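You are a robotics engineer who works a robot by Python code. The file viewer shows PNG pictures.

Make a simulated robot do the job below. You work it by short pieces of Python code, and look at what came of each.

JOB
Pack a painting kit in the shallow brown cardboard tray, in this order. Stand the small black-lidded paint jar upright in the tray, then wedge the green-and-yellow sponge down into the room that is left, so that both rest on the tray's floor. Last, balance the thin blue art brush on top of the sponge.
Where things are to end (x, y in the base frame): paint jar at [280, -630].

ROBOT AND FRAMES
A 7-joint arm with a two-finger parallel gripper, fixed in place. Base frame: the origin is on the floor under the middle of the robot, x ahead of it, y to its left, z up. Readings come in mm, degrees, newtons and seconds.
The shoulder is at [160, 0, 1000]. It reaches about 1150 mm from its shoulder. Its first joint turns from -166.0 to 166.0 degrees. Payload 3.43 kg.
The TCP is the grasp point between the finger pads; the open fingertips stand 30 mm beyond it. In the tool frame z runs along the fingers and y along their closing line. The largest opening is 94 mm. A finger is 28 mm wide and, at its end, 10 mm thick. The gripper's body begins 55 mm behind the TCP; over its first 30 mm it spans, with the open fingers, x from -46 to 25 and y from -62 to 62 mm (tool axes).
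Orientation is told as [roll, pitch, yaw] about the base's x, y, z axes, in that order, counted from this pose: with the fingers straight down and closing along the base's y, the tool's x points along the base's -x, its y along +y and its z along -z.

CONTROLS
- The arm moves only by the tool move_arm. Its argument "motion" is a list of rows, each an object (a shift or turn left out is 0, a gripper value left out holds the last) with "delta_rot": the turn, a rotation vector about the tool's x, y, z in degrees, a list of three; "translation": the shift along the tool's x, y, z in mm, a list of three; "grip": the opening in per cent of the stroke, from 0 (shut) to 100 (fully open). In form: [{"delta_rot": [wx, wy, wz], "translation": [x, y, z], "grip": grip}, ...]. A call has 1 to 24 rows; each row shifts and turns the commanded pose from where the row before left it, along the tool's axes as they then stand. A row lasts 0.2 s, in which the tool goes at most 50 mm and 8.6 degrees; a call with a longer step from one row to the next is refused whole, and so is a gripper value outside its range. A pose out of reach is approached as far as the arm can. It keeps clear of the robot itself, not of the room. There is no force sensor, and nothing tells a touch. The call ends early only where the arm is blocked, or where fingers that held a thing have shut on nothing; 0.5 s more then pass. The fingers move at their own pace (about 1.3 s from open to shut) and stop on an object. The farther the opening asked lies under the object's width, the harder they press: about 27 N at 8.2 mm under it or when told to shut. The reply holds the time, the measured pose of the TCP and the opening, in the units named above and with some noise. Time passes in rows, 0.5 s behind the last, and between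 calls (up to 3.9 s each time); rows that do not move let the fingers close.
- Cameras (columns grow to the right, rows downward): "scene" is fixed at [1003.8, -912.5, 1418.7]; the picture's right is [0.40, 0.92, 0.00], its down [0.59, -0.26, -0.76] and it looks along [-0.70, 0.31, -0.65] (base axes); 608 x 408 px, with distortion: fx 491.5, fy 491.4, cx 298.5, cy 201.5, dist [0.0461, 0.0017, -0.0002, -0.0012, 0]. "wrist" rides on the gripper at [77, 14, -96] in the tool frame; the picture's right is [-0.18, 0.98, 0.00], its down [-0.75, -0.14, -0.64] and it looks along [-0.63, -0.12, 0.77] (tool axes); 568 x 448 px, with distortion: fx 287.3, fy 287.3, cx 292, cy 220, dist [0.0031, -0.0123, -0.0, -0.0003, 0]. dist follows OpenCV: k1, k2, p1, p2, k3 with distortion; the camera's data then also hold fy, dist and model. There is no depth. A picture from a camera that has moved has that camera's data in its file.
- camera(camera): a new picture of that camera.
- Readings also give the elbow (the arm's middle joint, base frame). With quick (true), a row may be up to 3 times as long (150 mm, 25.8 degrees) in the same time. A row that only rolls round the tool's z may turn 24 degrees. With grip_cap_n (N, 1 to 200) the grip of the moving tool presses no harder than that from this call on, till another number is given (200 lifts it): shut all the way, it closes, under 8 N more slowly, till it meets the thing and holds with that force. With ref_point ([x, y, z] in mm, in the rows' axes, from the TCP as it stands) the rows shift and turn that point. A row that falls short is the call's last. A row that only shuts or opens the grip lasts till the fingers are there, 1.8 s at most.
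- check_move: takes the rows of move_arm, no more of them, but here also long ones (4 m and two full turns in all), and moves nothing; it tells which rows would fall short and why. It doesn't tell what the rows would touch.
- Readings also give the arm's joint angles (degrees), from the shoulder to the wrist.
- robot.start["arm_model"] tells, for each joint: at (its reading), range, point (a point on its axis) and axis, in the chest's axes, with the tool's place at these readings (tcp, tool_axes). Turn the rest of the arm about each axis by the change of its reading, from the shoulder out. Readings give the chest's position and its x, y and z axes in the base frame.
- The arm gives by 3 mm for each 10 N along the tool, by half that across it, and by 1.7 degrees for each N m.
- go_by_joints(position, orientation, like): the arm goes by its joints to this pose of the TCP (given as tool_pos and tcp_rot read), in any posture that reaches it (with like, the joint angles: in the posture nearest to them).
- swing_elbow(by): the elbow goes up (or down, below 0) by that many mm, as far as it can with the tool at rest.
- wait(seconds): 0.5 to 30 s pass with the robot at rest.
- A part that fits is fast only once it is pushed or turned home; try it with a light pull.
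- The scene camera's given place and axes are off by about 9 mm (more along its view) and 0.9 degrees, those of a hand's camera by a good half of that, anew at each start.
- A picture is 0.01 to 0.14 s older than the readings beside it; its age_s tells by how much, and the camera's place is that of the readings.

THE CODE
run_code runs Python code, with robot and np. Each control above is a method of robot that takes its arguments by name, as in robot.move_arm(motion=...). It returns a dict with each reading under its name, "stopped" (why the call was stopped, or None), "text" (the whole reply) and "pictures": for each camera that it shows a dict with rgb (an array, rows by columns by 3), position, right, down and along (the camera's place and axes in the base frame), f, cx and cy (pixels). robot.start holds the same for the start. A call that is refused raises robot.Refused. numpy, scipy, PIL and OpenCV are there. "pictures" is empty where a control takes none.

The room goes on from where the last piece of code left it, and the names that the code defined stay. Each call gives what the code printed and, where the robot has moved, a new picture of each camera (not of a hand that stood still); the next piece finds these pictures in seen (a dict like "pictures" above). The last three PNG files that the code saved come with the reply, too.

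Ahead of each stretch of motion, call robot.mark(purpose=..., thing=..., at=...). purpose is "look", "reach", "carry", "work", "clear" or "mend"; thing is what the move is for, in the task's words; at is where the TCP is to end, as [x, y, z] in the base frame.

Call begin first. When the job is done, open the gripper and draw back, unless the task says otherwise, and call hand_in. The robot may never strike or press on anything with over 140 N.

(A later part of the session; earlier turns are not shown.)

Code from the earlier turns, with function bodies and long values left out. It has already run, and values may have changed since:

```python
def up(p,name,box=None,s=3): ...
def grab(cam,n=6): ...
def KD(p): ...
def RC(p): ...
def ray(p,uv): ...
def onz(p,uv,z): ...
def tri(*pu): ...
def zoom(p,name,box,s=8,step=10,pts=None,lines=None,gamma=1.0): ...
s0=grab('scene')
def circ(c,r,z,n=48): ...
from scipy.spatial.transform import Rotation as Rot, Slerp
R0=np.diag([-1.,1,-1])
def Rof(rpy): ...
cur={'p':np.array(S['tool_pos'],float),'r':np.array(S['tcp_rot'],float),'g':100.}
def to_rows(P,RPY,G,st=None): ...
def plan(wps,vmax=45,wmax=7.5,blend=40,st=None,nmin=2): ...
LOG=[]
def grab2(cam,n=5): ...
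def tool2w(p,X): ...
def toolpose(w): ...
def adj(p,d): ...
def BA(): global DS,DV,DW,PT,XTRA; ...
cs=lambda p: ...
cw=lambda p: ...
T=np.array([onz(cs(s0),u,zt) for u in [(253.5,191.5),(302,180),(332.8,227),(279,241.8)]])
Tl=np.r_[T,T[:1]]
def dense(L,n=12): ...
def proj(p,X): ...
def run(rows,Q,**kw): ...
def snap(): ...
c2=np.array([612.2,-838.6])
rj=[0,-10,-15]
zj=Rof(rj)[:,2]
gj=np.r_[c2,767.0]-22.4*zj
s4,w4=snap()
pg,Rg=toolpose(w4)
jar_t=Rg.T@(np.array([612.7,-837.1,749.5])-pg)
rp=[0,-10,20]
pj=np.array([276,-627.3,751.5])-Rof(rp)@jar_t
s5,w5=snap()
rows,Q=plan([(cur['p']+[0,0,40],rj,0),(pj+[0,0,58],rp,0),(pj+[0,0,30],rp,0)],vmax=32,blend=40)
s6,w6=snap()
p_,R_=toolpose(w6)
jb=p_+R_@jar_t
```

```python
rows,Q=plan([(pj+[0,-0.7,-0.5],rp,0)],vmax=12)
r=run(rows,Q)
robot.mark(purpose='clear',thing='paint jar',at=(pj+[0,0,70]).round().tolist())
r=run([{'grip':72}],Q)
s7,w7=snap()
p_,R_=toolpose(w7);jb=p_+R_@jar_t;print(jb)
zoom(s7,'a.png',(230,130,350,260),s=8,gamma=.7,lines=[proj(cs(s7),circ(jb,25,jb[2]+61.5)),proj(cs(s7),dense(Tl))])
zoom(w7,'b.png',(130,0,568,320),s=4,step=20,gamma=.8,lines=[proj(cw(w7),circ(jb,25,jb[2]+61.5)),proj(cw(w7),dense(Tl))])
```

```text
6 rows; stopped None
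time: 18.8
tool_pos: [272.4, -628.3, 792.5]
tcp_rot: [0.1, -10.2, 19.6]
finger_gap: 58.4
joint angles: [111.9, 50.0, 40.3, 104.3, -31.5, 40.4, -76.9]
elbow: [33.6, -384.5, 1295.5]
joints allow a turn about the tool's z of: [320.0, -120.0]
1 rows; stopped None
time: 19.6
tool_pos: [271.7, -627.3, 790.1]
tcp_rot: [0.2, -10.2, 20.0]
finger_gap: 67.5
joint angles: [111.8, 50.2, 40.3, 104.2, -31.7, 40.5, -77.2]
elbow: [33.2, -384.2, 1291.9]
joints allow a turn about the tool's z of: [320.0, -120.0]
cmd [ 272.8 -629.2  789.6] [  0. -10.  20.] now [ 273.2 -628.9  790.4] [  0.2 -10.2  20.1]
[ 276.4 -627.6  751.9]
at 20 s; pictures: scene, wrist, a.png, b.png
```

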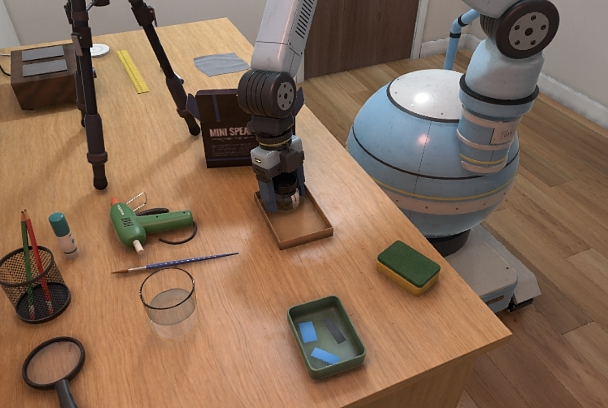

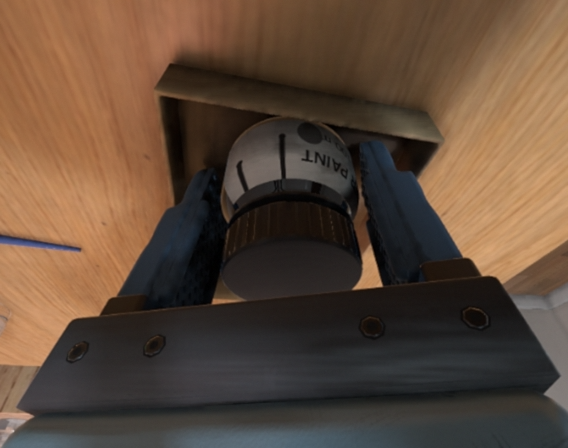

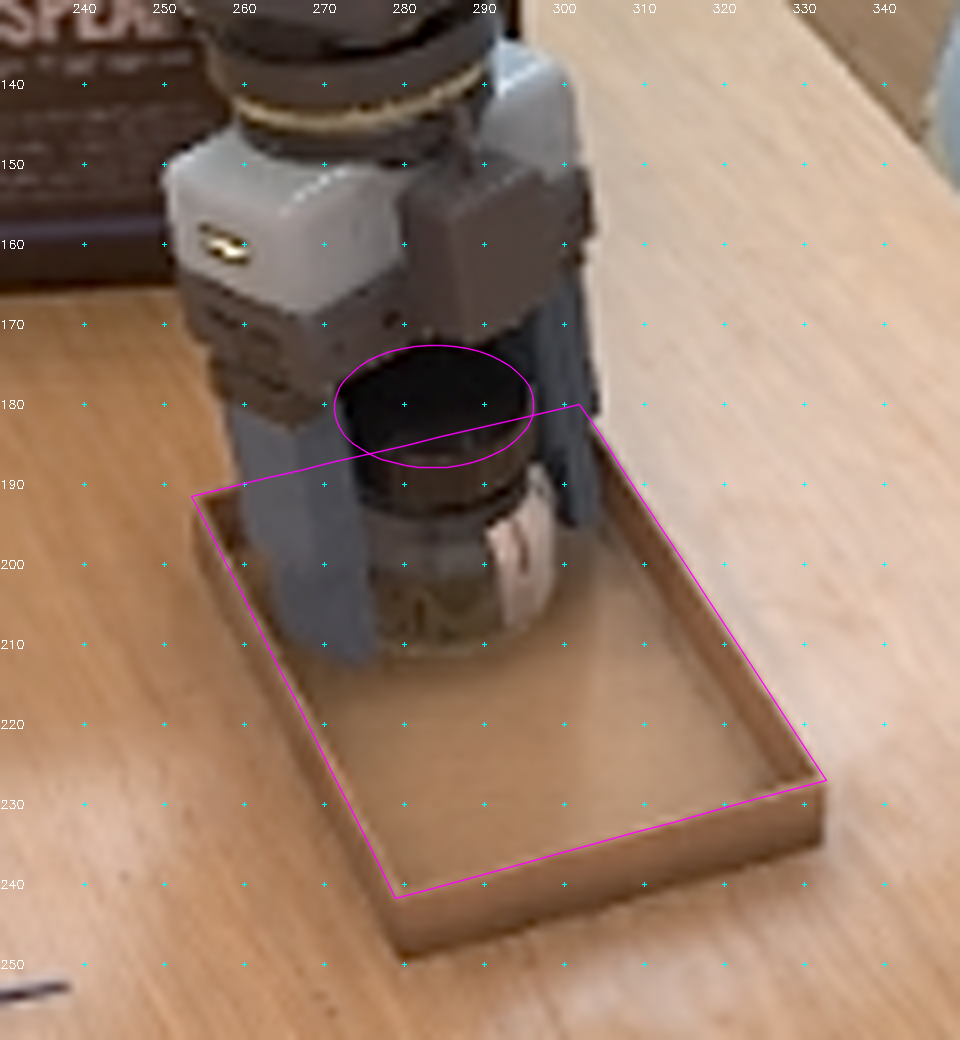

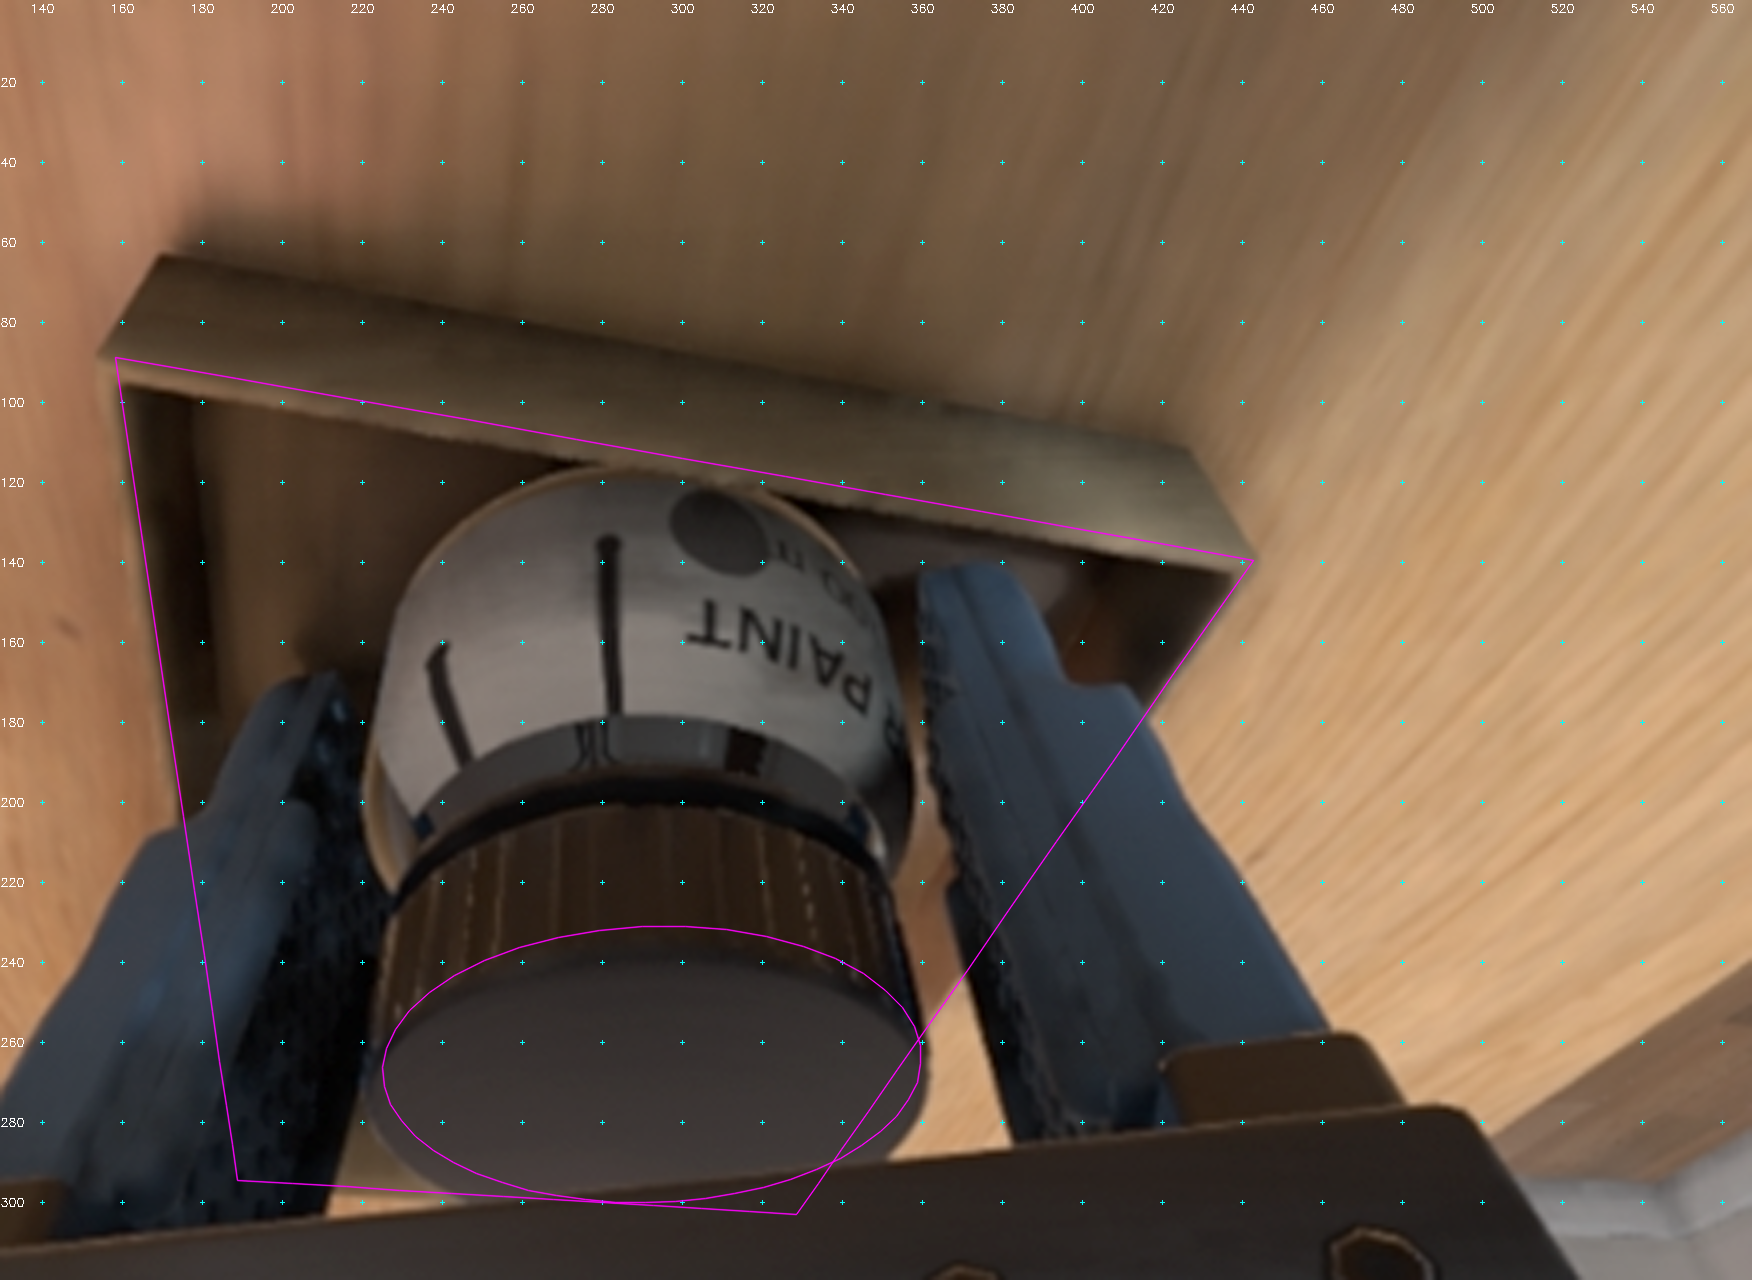

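```python
rows,Q=plan([(cur['p']+[0,0,70],rp,72)],vmax=35)
r=run(rows,Q)
spc=np.mean([PT['sp%d'%i] for i in (1,2,3,4)],0);print(spc)
rs=[0,0,20.1]
robot.mark(purpose='reach',thing='sponge',at=[537,-499,796])
rows,Q=plan([([spc[0],spc[1],885],rs,90),([spc[0],spc[1],845],rs,90)],vmax=42,blend=60)
print(robot.check_move(motion=rows)['text'])
r=run(rows,Q)
s8,w8=snap()
SP=np.array([PT['sp%d'%i] for i in (1,2,3,4,1)])
zoom(s8,'a.png',(240,160,350,260),s=10,gamma=.7,lines=[proj(cs(s8),circ(jb,25,815)),proj(cs(s8),circ(jb,30,759)),proj(cs(s8),dense(Tl))])
zoom(w8,'b.png',(180,40,420,240),s=6,step=10,gamma=.8,lines=[proj(cw(w8),dense(SP))])
```

```text
5 rows; stopped None
time: 21.1
tool_pos: [272.6, -627.9, 860.7]
tcp_rot: [0.2, -10.2, 20.0]
finger_gap: 67.5
joint angles: [114.9, 45.2, 44.9, 103.8, -28.2, 46.4, -78.7]
elbow: [32.7, -355.6, 1330.1]
joints allow a turn about the tool's z of: [320.0, -120.0]
[ 536.9 -498.8  779.6]
every row is in reach
11 rows; stopped None
time: 23.7
tool_pos: [536.8, -498.3, 847.3]
tcp_rot: [0.0, 0.1, 20.0]
finger_gap: 84.2
joint angles: [80.1, 41.2, 36.7, 107.5, -35.2, 43.0, -43.6]
elbow: [245.5, -343.7, 1349.3]
joints allow a turn about the tool's z of: [300.0, -150.0]
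cmd [ 536.9 -498.8  845. ] [ 0.   0.  20.1] now [ 536.  -498.6  845.8] [-0.1  0.  19.9]
at 24 s; pictures: scene, wrist, a.png, b.png
```

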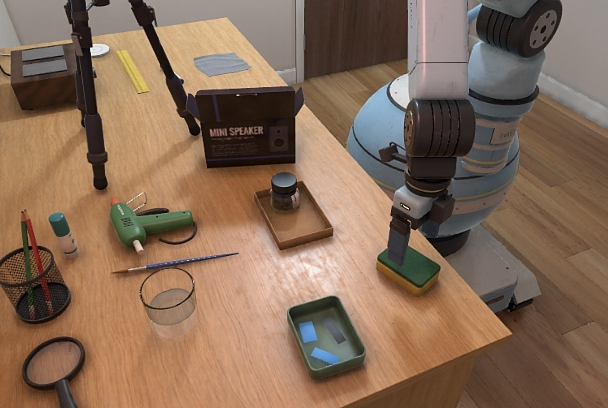

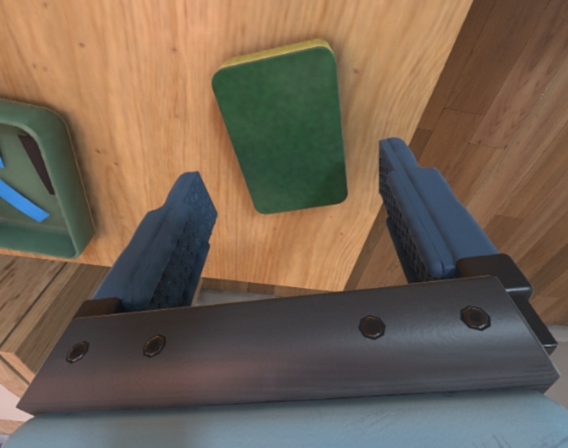

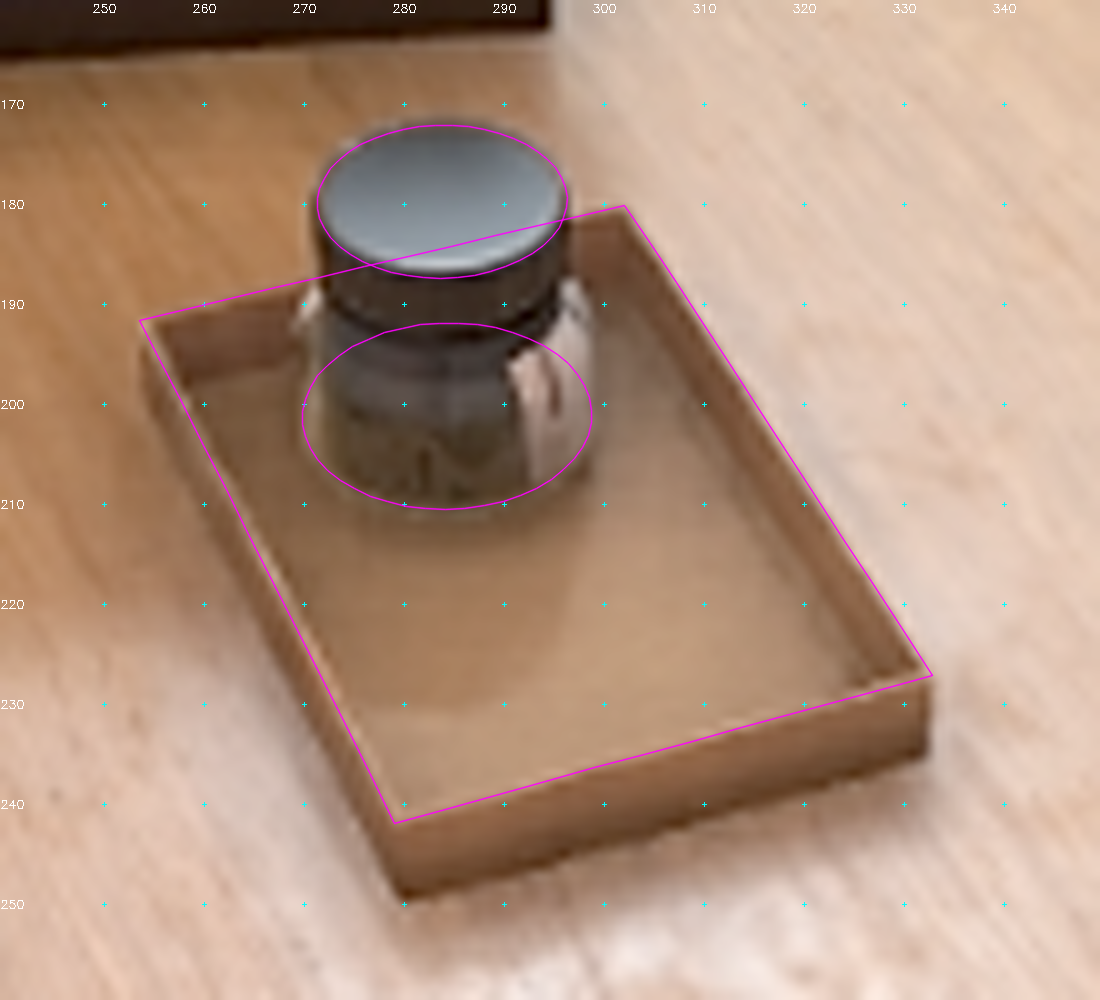

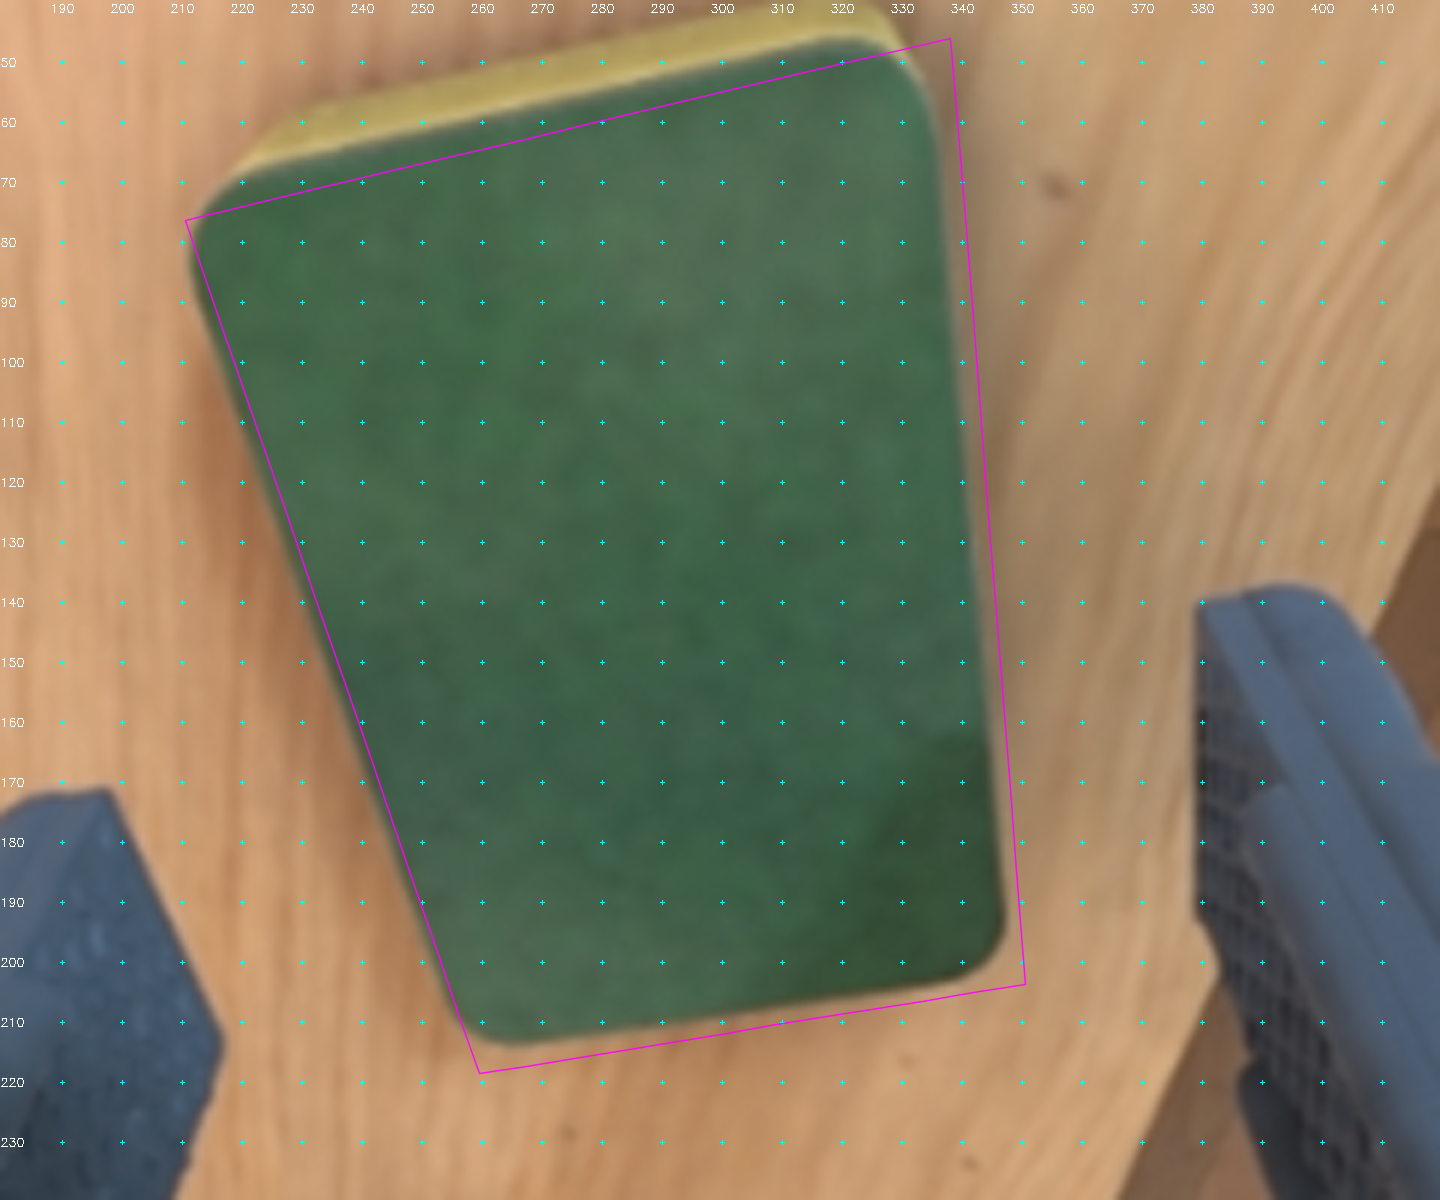

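```python
W=cw(w8)
a=np.radians(20.1);ex=np.array([np.cos(a),np.sin(a)]);ey=np.array([-ex[1],ex[0]])
for z in (778.5,779.6,781):
  print(z,[ (nm,np.round([(onz(W,u,z)[:2]-spc[:2])@e for u in us],1).tolist()) for nm,e,us in (('L',ey,[(213,90),(230.3,140),(251.5,200)]),('R',ey,[(336.2,70),(341.5,130),(347.3,190)]),('far',ex,[(275,212.6),(330,204.2)]))])
print('near bottom',[(onz(W,u,750)[:2]-spc[:2])@ex for u in [(240,55),(300,41.5)]], 'near green lower',[(onz(W,u,773)[:2]-spc[:2])@ex for u in [(240,63.5),(300,49.3)]])
W=cw(w7)
for z in (770,771,772): print(z,[onz(W,u,z)[:2] for u in [(153.7,88.5),(443.3,139.5),(160,95),(437.5,142.5)]])
print([onz(W,u,750)[:2] for u in [(169.7,63),(426.5,111.5)]])
W=cw(w6)
for z in (770,771,772): print(z,[onz(W,u,z)[:2] for u in [(174,53),(419.5,100.5),(178.5,58),(415,103)]])
print([onz(W,u,750)[:2] for u in [(185.7,35),(407,78.5)]])
print(T)
for z in (770,771,772): print(z,[onz(cs(s0),u,z)[:2] for u in [(253.2,191.5),(302,179.8),(333,227.2),(279,242)]])
print([onz(cs(s0),u,750)[:2] for u in [(332.5,235.3),(279.5,250)]])
```

```text
778.5 [('L', [-33.9, -34.0, -33.9]), ('R', [30.7, 30.8, 31.3]), ('far', [46.2, 45.8])]
779.6 [('L', [-33.6, -33.7, -33.5]), ('R', [30.6, 30.7, 31.2]), ('far', [45.4, 45.0])]
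781 [('L', [-33.1, -33.2, -33.1]), ('R', [30.5, 30.6, 31.0]), ('far', [44.3, 43.9])]
near bottom [np.float64(-49.20743610067213), np.float64(-49.314272223642874)] near green lower [np.float64(-48.787403174741534), np.float64(-49.28801374905307)]
770 [array([ 235. , -681.1]), array([ 239.2, -570.6]), array([ 237.1, -679.4]), array([ 240.8, -572.2])]
771 [array([ 234.5, -680.8]), array([ 238.6, -571.4]), array([ 236.5, -679.1]), array([ 240.2, -573. ])]
772 [array([ 233.9, -680.4]), array([ 238. , -572.2]), array([ 235.9, -678.7]), array([ 239.6, -573.7])]
[array([ 234.6, -680.6]), array([ 238.3, -571.4])]
770 [array([ 234.4, -680.3]), array([ 238.5, -570.9]), array([ 236.1, -678.7]), array([ 240. , -572.4])]
771 [array([ 234., -680.]), array([ 238.1, -571.5]), array([ 235.7, -678.5]), array([ 239.5, -573. ])]
772 [array([ 233.6, -679.7]), array([ 237.6, -572. ]), array([ 235.2, -678.2]), array([ 239.1, -573.5])]
[array([ 234.1, -679.8]), array([ 237.4, -571.7])]
[[ 234.9 -679.6  770. ]
 [ 239.2 -570.8  770. ]
 [ 397.6 -576.1  770. ]
 [ 393.7 -685.8  770. ]]
770 [array([ 234.6, -680.1]), array([ 238.6, -570.5]), array([ 398.2, -576. ]), array([ 394.2, -686. ])]
771 [array([ 235.8, -680.5]), array([ 239.7, -571.1]), array([ 399.2, -576.6]), array([ 395.2, -686.4])]
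772 [array([ 237. , -680.9]), array([ 240.9, -571.6]), array([ 400.1, -577.1]), array([ 396.1, -686.7])]
[array([ 399.7, -576.8]), array([ 395.5, -686. ])]
at 24 s; pictures: none, as the robot has not moved
```

```python
spc=np.array([535.5,-500.8,779.6]); rs=[0,0,20.4]
gs=np.r_[spc[:2]-26*ex+[0.5,0],793.8]
robot.mark(purpose='reach',thing='sponge',at=gs.round().tolist())
rows,Q=plan([(gs+[0,0,22],rs,88),(gs,rs,85)],vmax=22,blend=20)
rows.append({'grip':0})
r=run(rows,Q,grip_cap_n=18)
s9,w9=snap()
def rect(c,yaw,L,Wd,z):
    a=np.radians(yaw);e1=np.array([np.cos(a),np.sin(a)]);e2=np.array([-e1[1],e1[0]])
    return np.array([np.r_[np.array(c[:2])+i*L/2*e1+j*Wd/2*e2,z] for i,j in ((-1,-1),(-1,1),(1,1),(1,-1),(-1,-1))])
SP=rect(spc,20.3,94.6,64.3,779.6)
zoom(s9,'a.png',(350,200,455,305),s=10,gamma=.7,lines=[proj(cs(s9),dense(SP))])
zoom(w9,'b.png',(160,80,420,320),s=5,step=10,gamma=.8,lines=[proj(cw(w9),dense(SP))])
```

```text
7 rows; stopped None
time: 27.9
tool_pos: [512.0, -509.9, 796.9]
tcp_rot: [-0.1, -0.2, 20.5]
finger_gap: 31.6
joint angles: [80.2, 44.5, 33.0, 108.9, -38.3, 38.0, -43.9]
elbow: [248.6, -363.4, 1330.8]
joints allow a turn about the tool's z of: [300.0, -150.0]
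cmd [ 511.6 -509.7  793.8] [ 0.   0.  20.4] now [ 512.  -509.7  795.8] [-0.1  0.1 20.5]
at 28 s; pictures: scene, wrist, a.png, b.png
```

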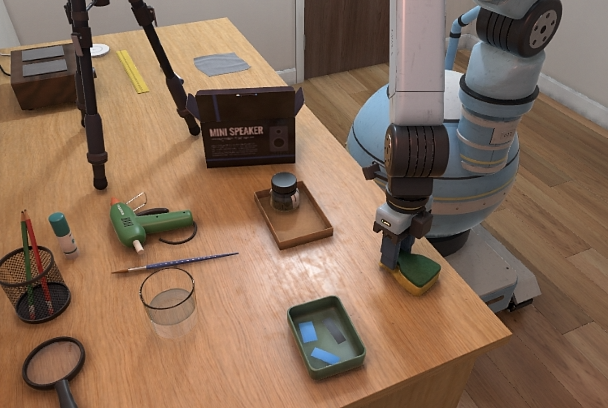

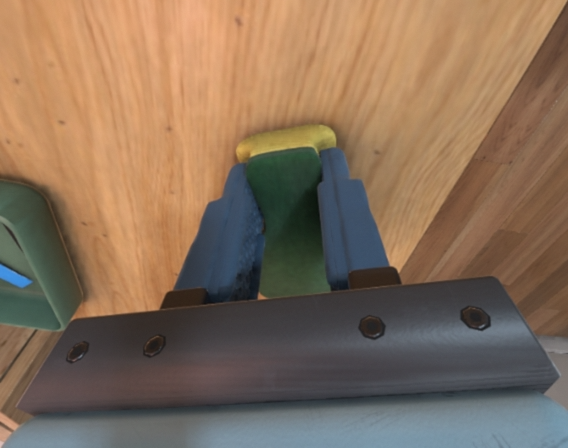

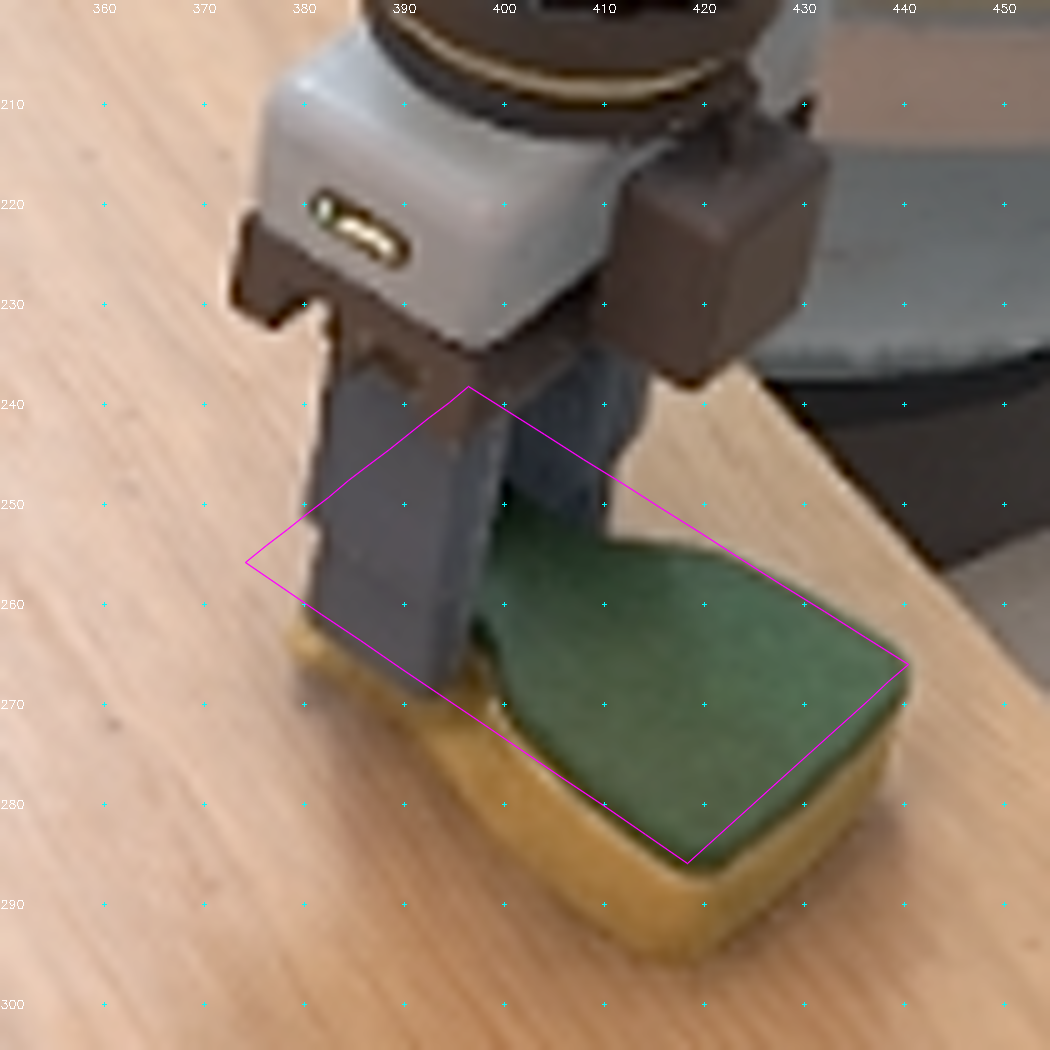

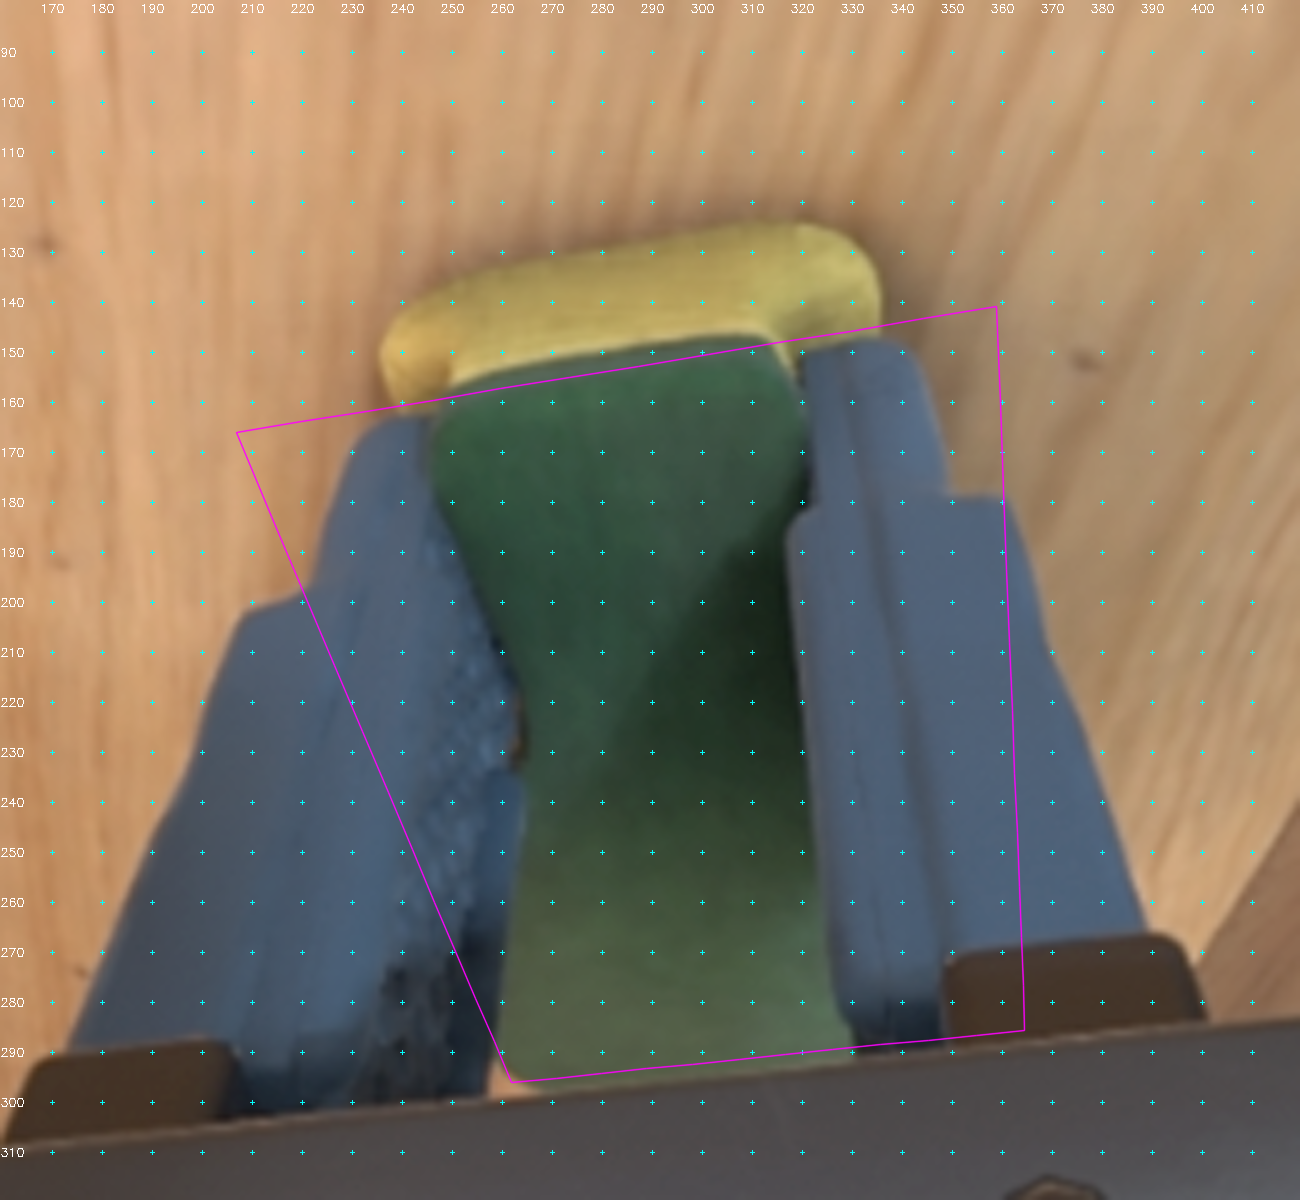

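```python
rq=[0,0,88.0]
ps=np.array([349.3,-655.3,797.0])
robot.mark(purpose='carry',thing='sponge',at=ps.round().tolist())
rows,Q=plan([(cur['p']+[0,0,62],rs,0),(ps+[0,0,62],rq,0),(ps+[0,0,38],rq,0)],vmax=28,wmax=7.5,blend=30)
print(robot.check_move(motion=rows)['text'])
r=run(rows,Q)
s10,w10=snap()
T2=np.array([[234.4,-680.5,771],[238.4,-571.4,771],[398.8,-576.6,771],[394.9,-686,771],[234.4,-680.5,771]])
p_,R_=toolpose(w10)
SP=rect(p_[:2]-25.1*R_[:2,0],88,94.6,64.3,p_[2]-16.2);SPb=SP-[0,0,30]
zoom(s10,'a.png',(230,140,360,260),s=9,gamma=.7,lines=[proj(cs(s10),dense(x)) for x in (SP,SPb,T2)])
zoom(w10,'b.png',(60,20,480,330),s=4,step=20,gamma=.8,lines=[proj(cw(w10),dense(x)) for x in (SP,SPb,T2)])
```

```text
every row is in reach
15 rows; stopped None
time: 31.8
tool_pos: [350.1, -654.5, 835.7]
tcp_rot: [0.1, -0.3, 88.0]
finger_gap: 4.7
joint angles: [107.3, 52.9, 50.5, 97.9, -49.2, 54.3, -124.9]
elbow: [69.6, -406.0, 1277.4]
joints allow a turn about the tool's z of: [360.0, -60.0]
cmd [ 349.3 -655.3  835. ] [ 0.  0. 88.] now [ 348.6 -654.5  834.9] [ 0.  -0.2 88. ]
at 32 s; pictures: scene, wrist, a.png, b.png
```

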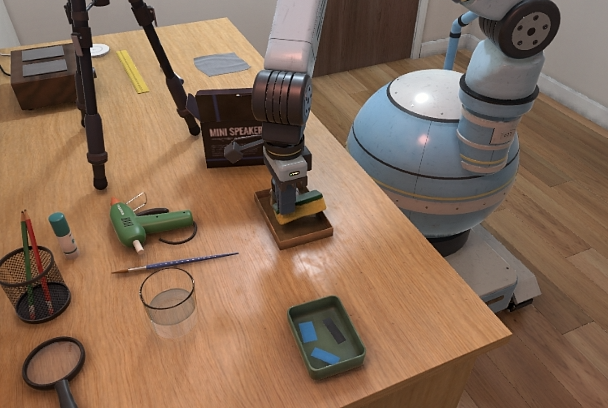

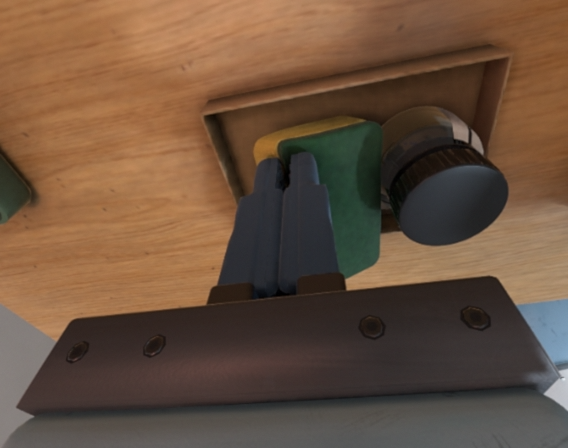

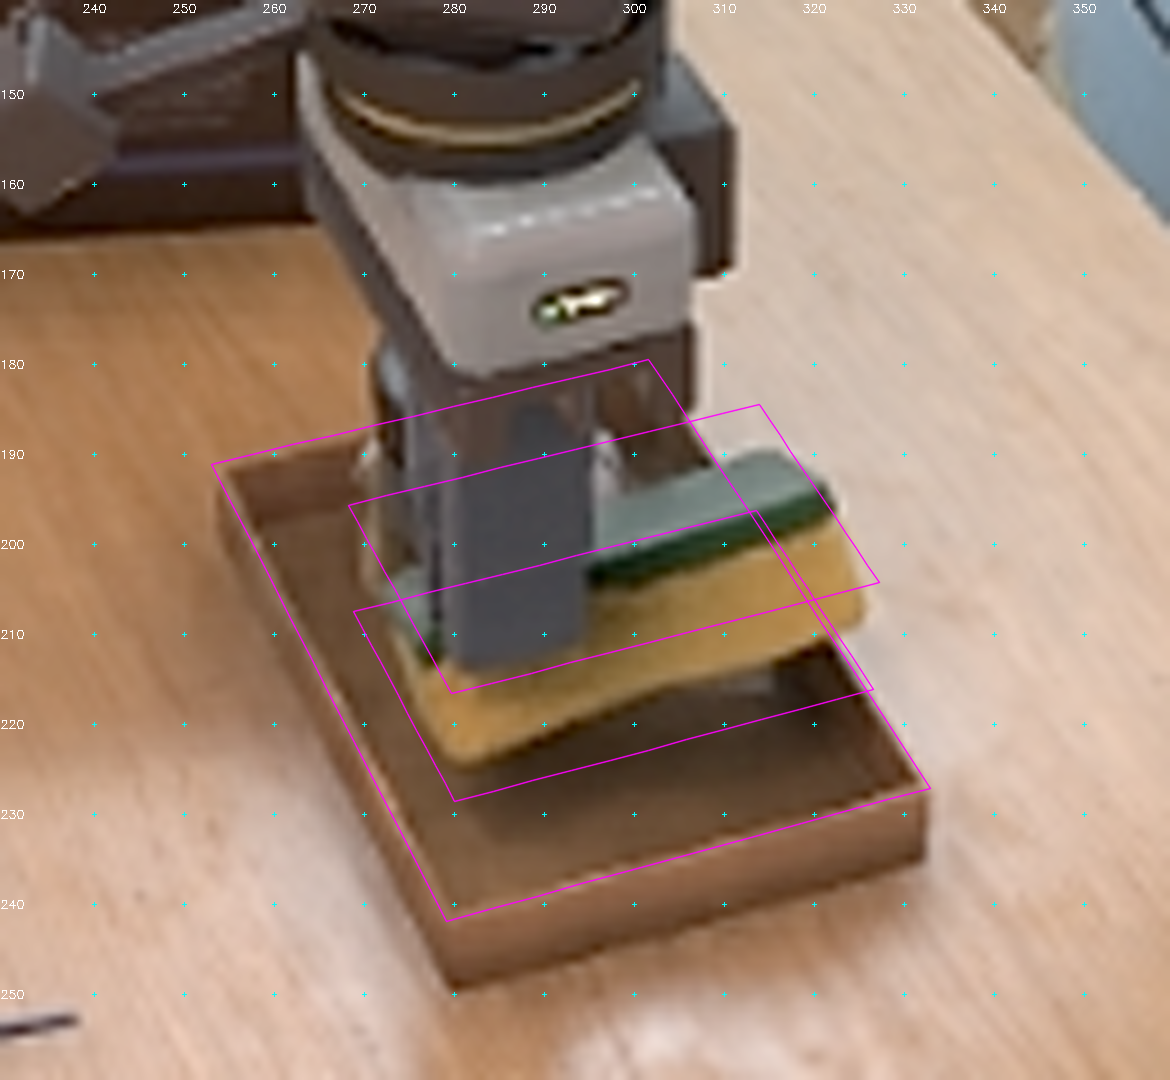

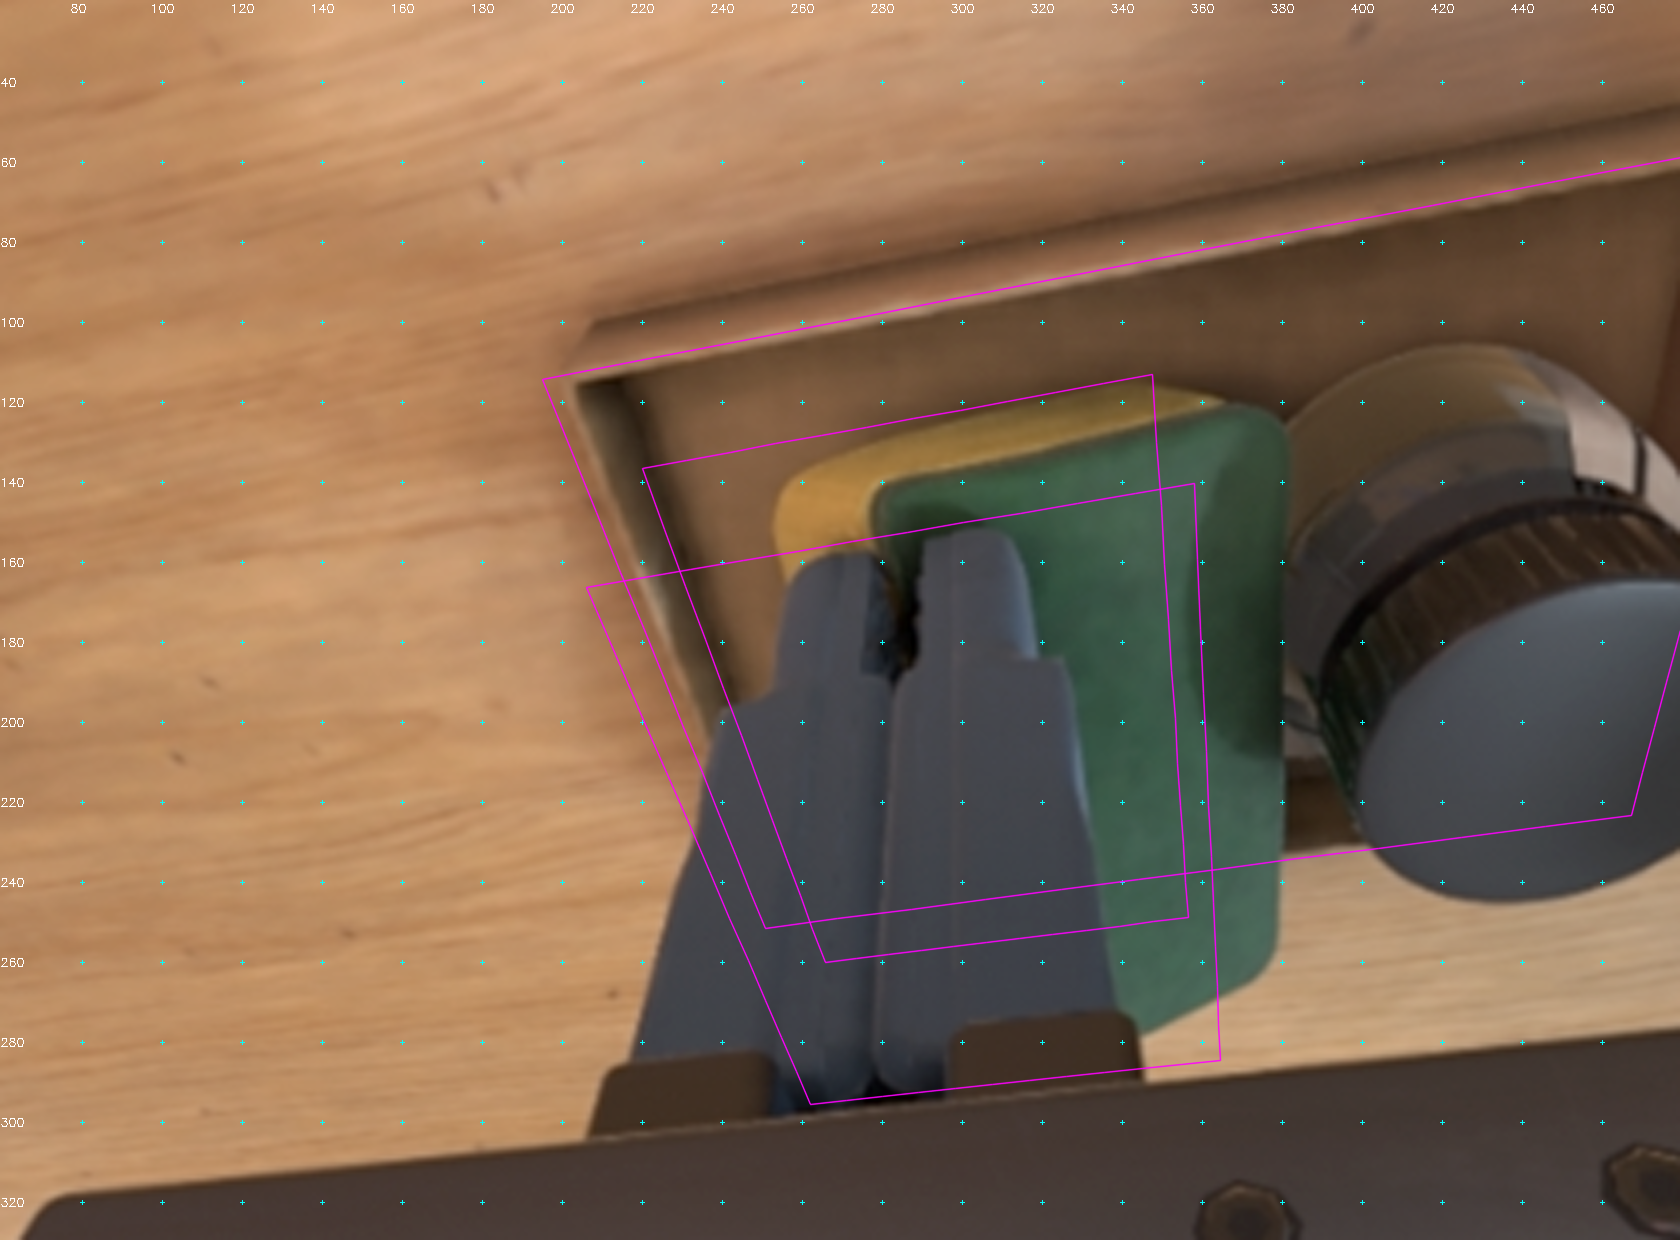

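```python
for nm,a,b in (('near top hi',(276,210),(279,143)),('near bot hi',(280,224),(254,144)),('near top lo',(271,203),(380,122)),('far top lo',(315,189),(378,262)),('trayA',(279,242),(199.5,113))):
    print(nm,*tri((cs(s10),a),(cw(w10),b)))
print([onz(cw(w10),u,771) for u in [(199.5,113),(203,115),(511,53.5),(237,200)]])
print([onz(cw(w10),u,815) for u in [(398.7,218),(508,190),(437,245),(470,164.5)]])
zoom(s10,'a.png',(255,170,340,255),s=14,gamma=.6,step=5)
zoom(w10,'b.png',(230,90,450,300),s=7,step=10,gamma=.6,lines=[proj(cw(w10),circ(jb,25,815)),proj(cw(w10),circ(jb,30,758))])
```

```text
near top hi [ 348.7 -674.4  807.1] [1.6, 1.6]
near bot hi [ 364.9 -670.6  786. ] [1.4, 1.4]
near top lo [ 299.7 -665.3  784. ] [0.4, 0.4]
far top lo [ 306.2 -571.9  795. ] [0.1, 0.1]
trayA [ 393.1 -685.6  768.8] [0.0, 0.0]
[array([ 392.2, -686.2,  771. ]), array([ 390.8, -684.8,  771. ]), array([ 234.8, -680.4,  771. ]), array([ 392.3, -626.4,  771. ])]
[array([ 298.4, -627.2,  815. ]), array([ 248.8, -633.8,  815. ]), array([ 277.7, -602.9,  815. ]), array([ 268.4, -651.8,  815. ])]
at 32 s; pictures: a.png, b.png
```

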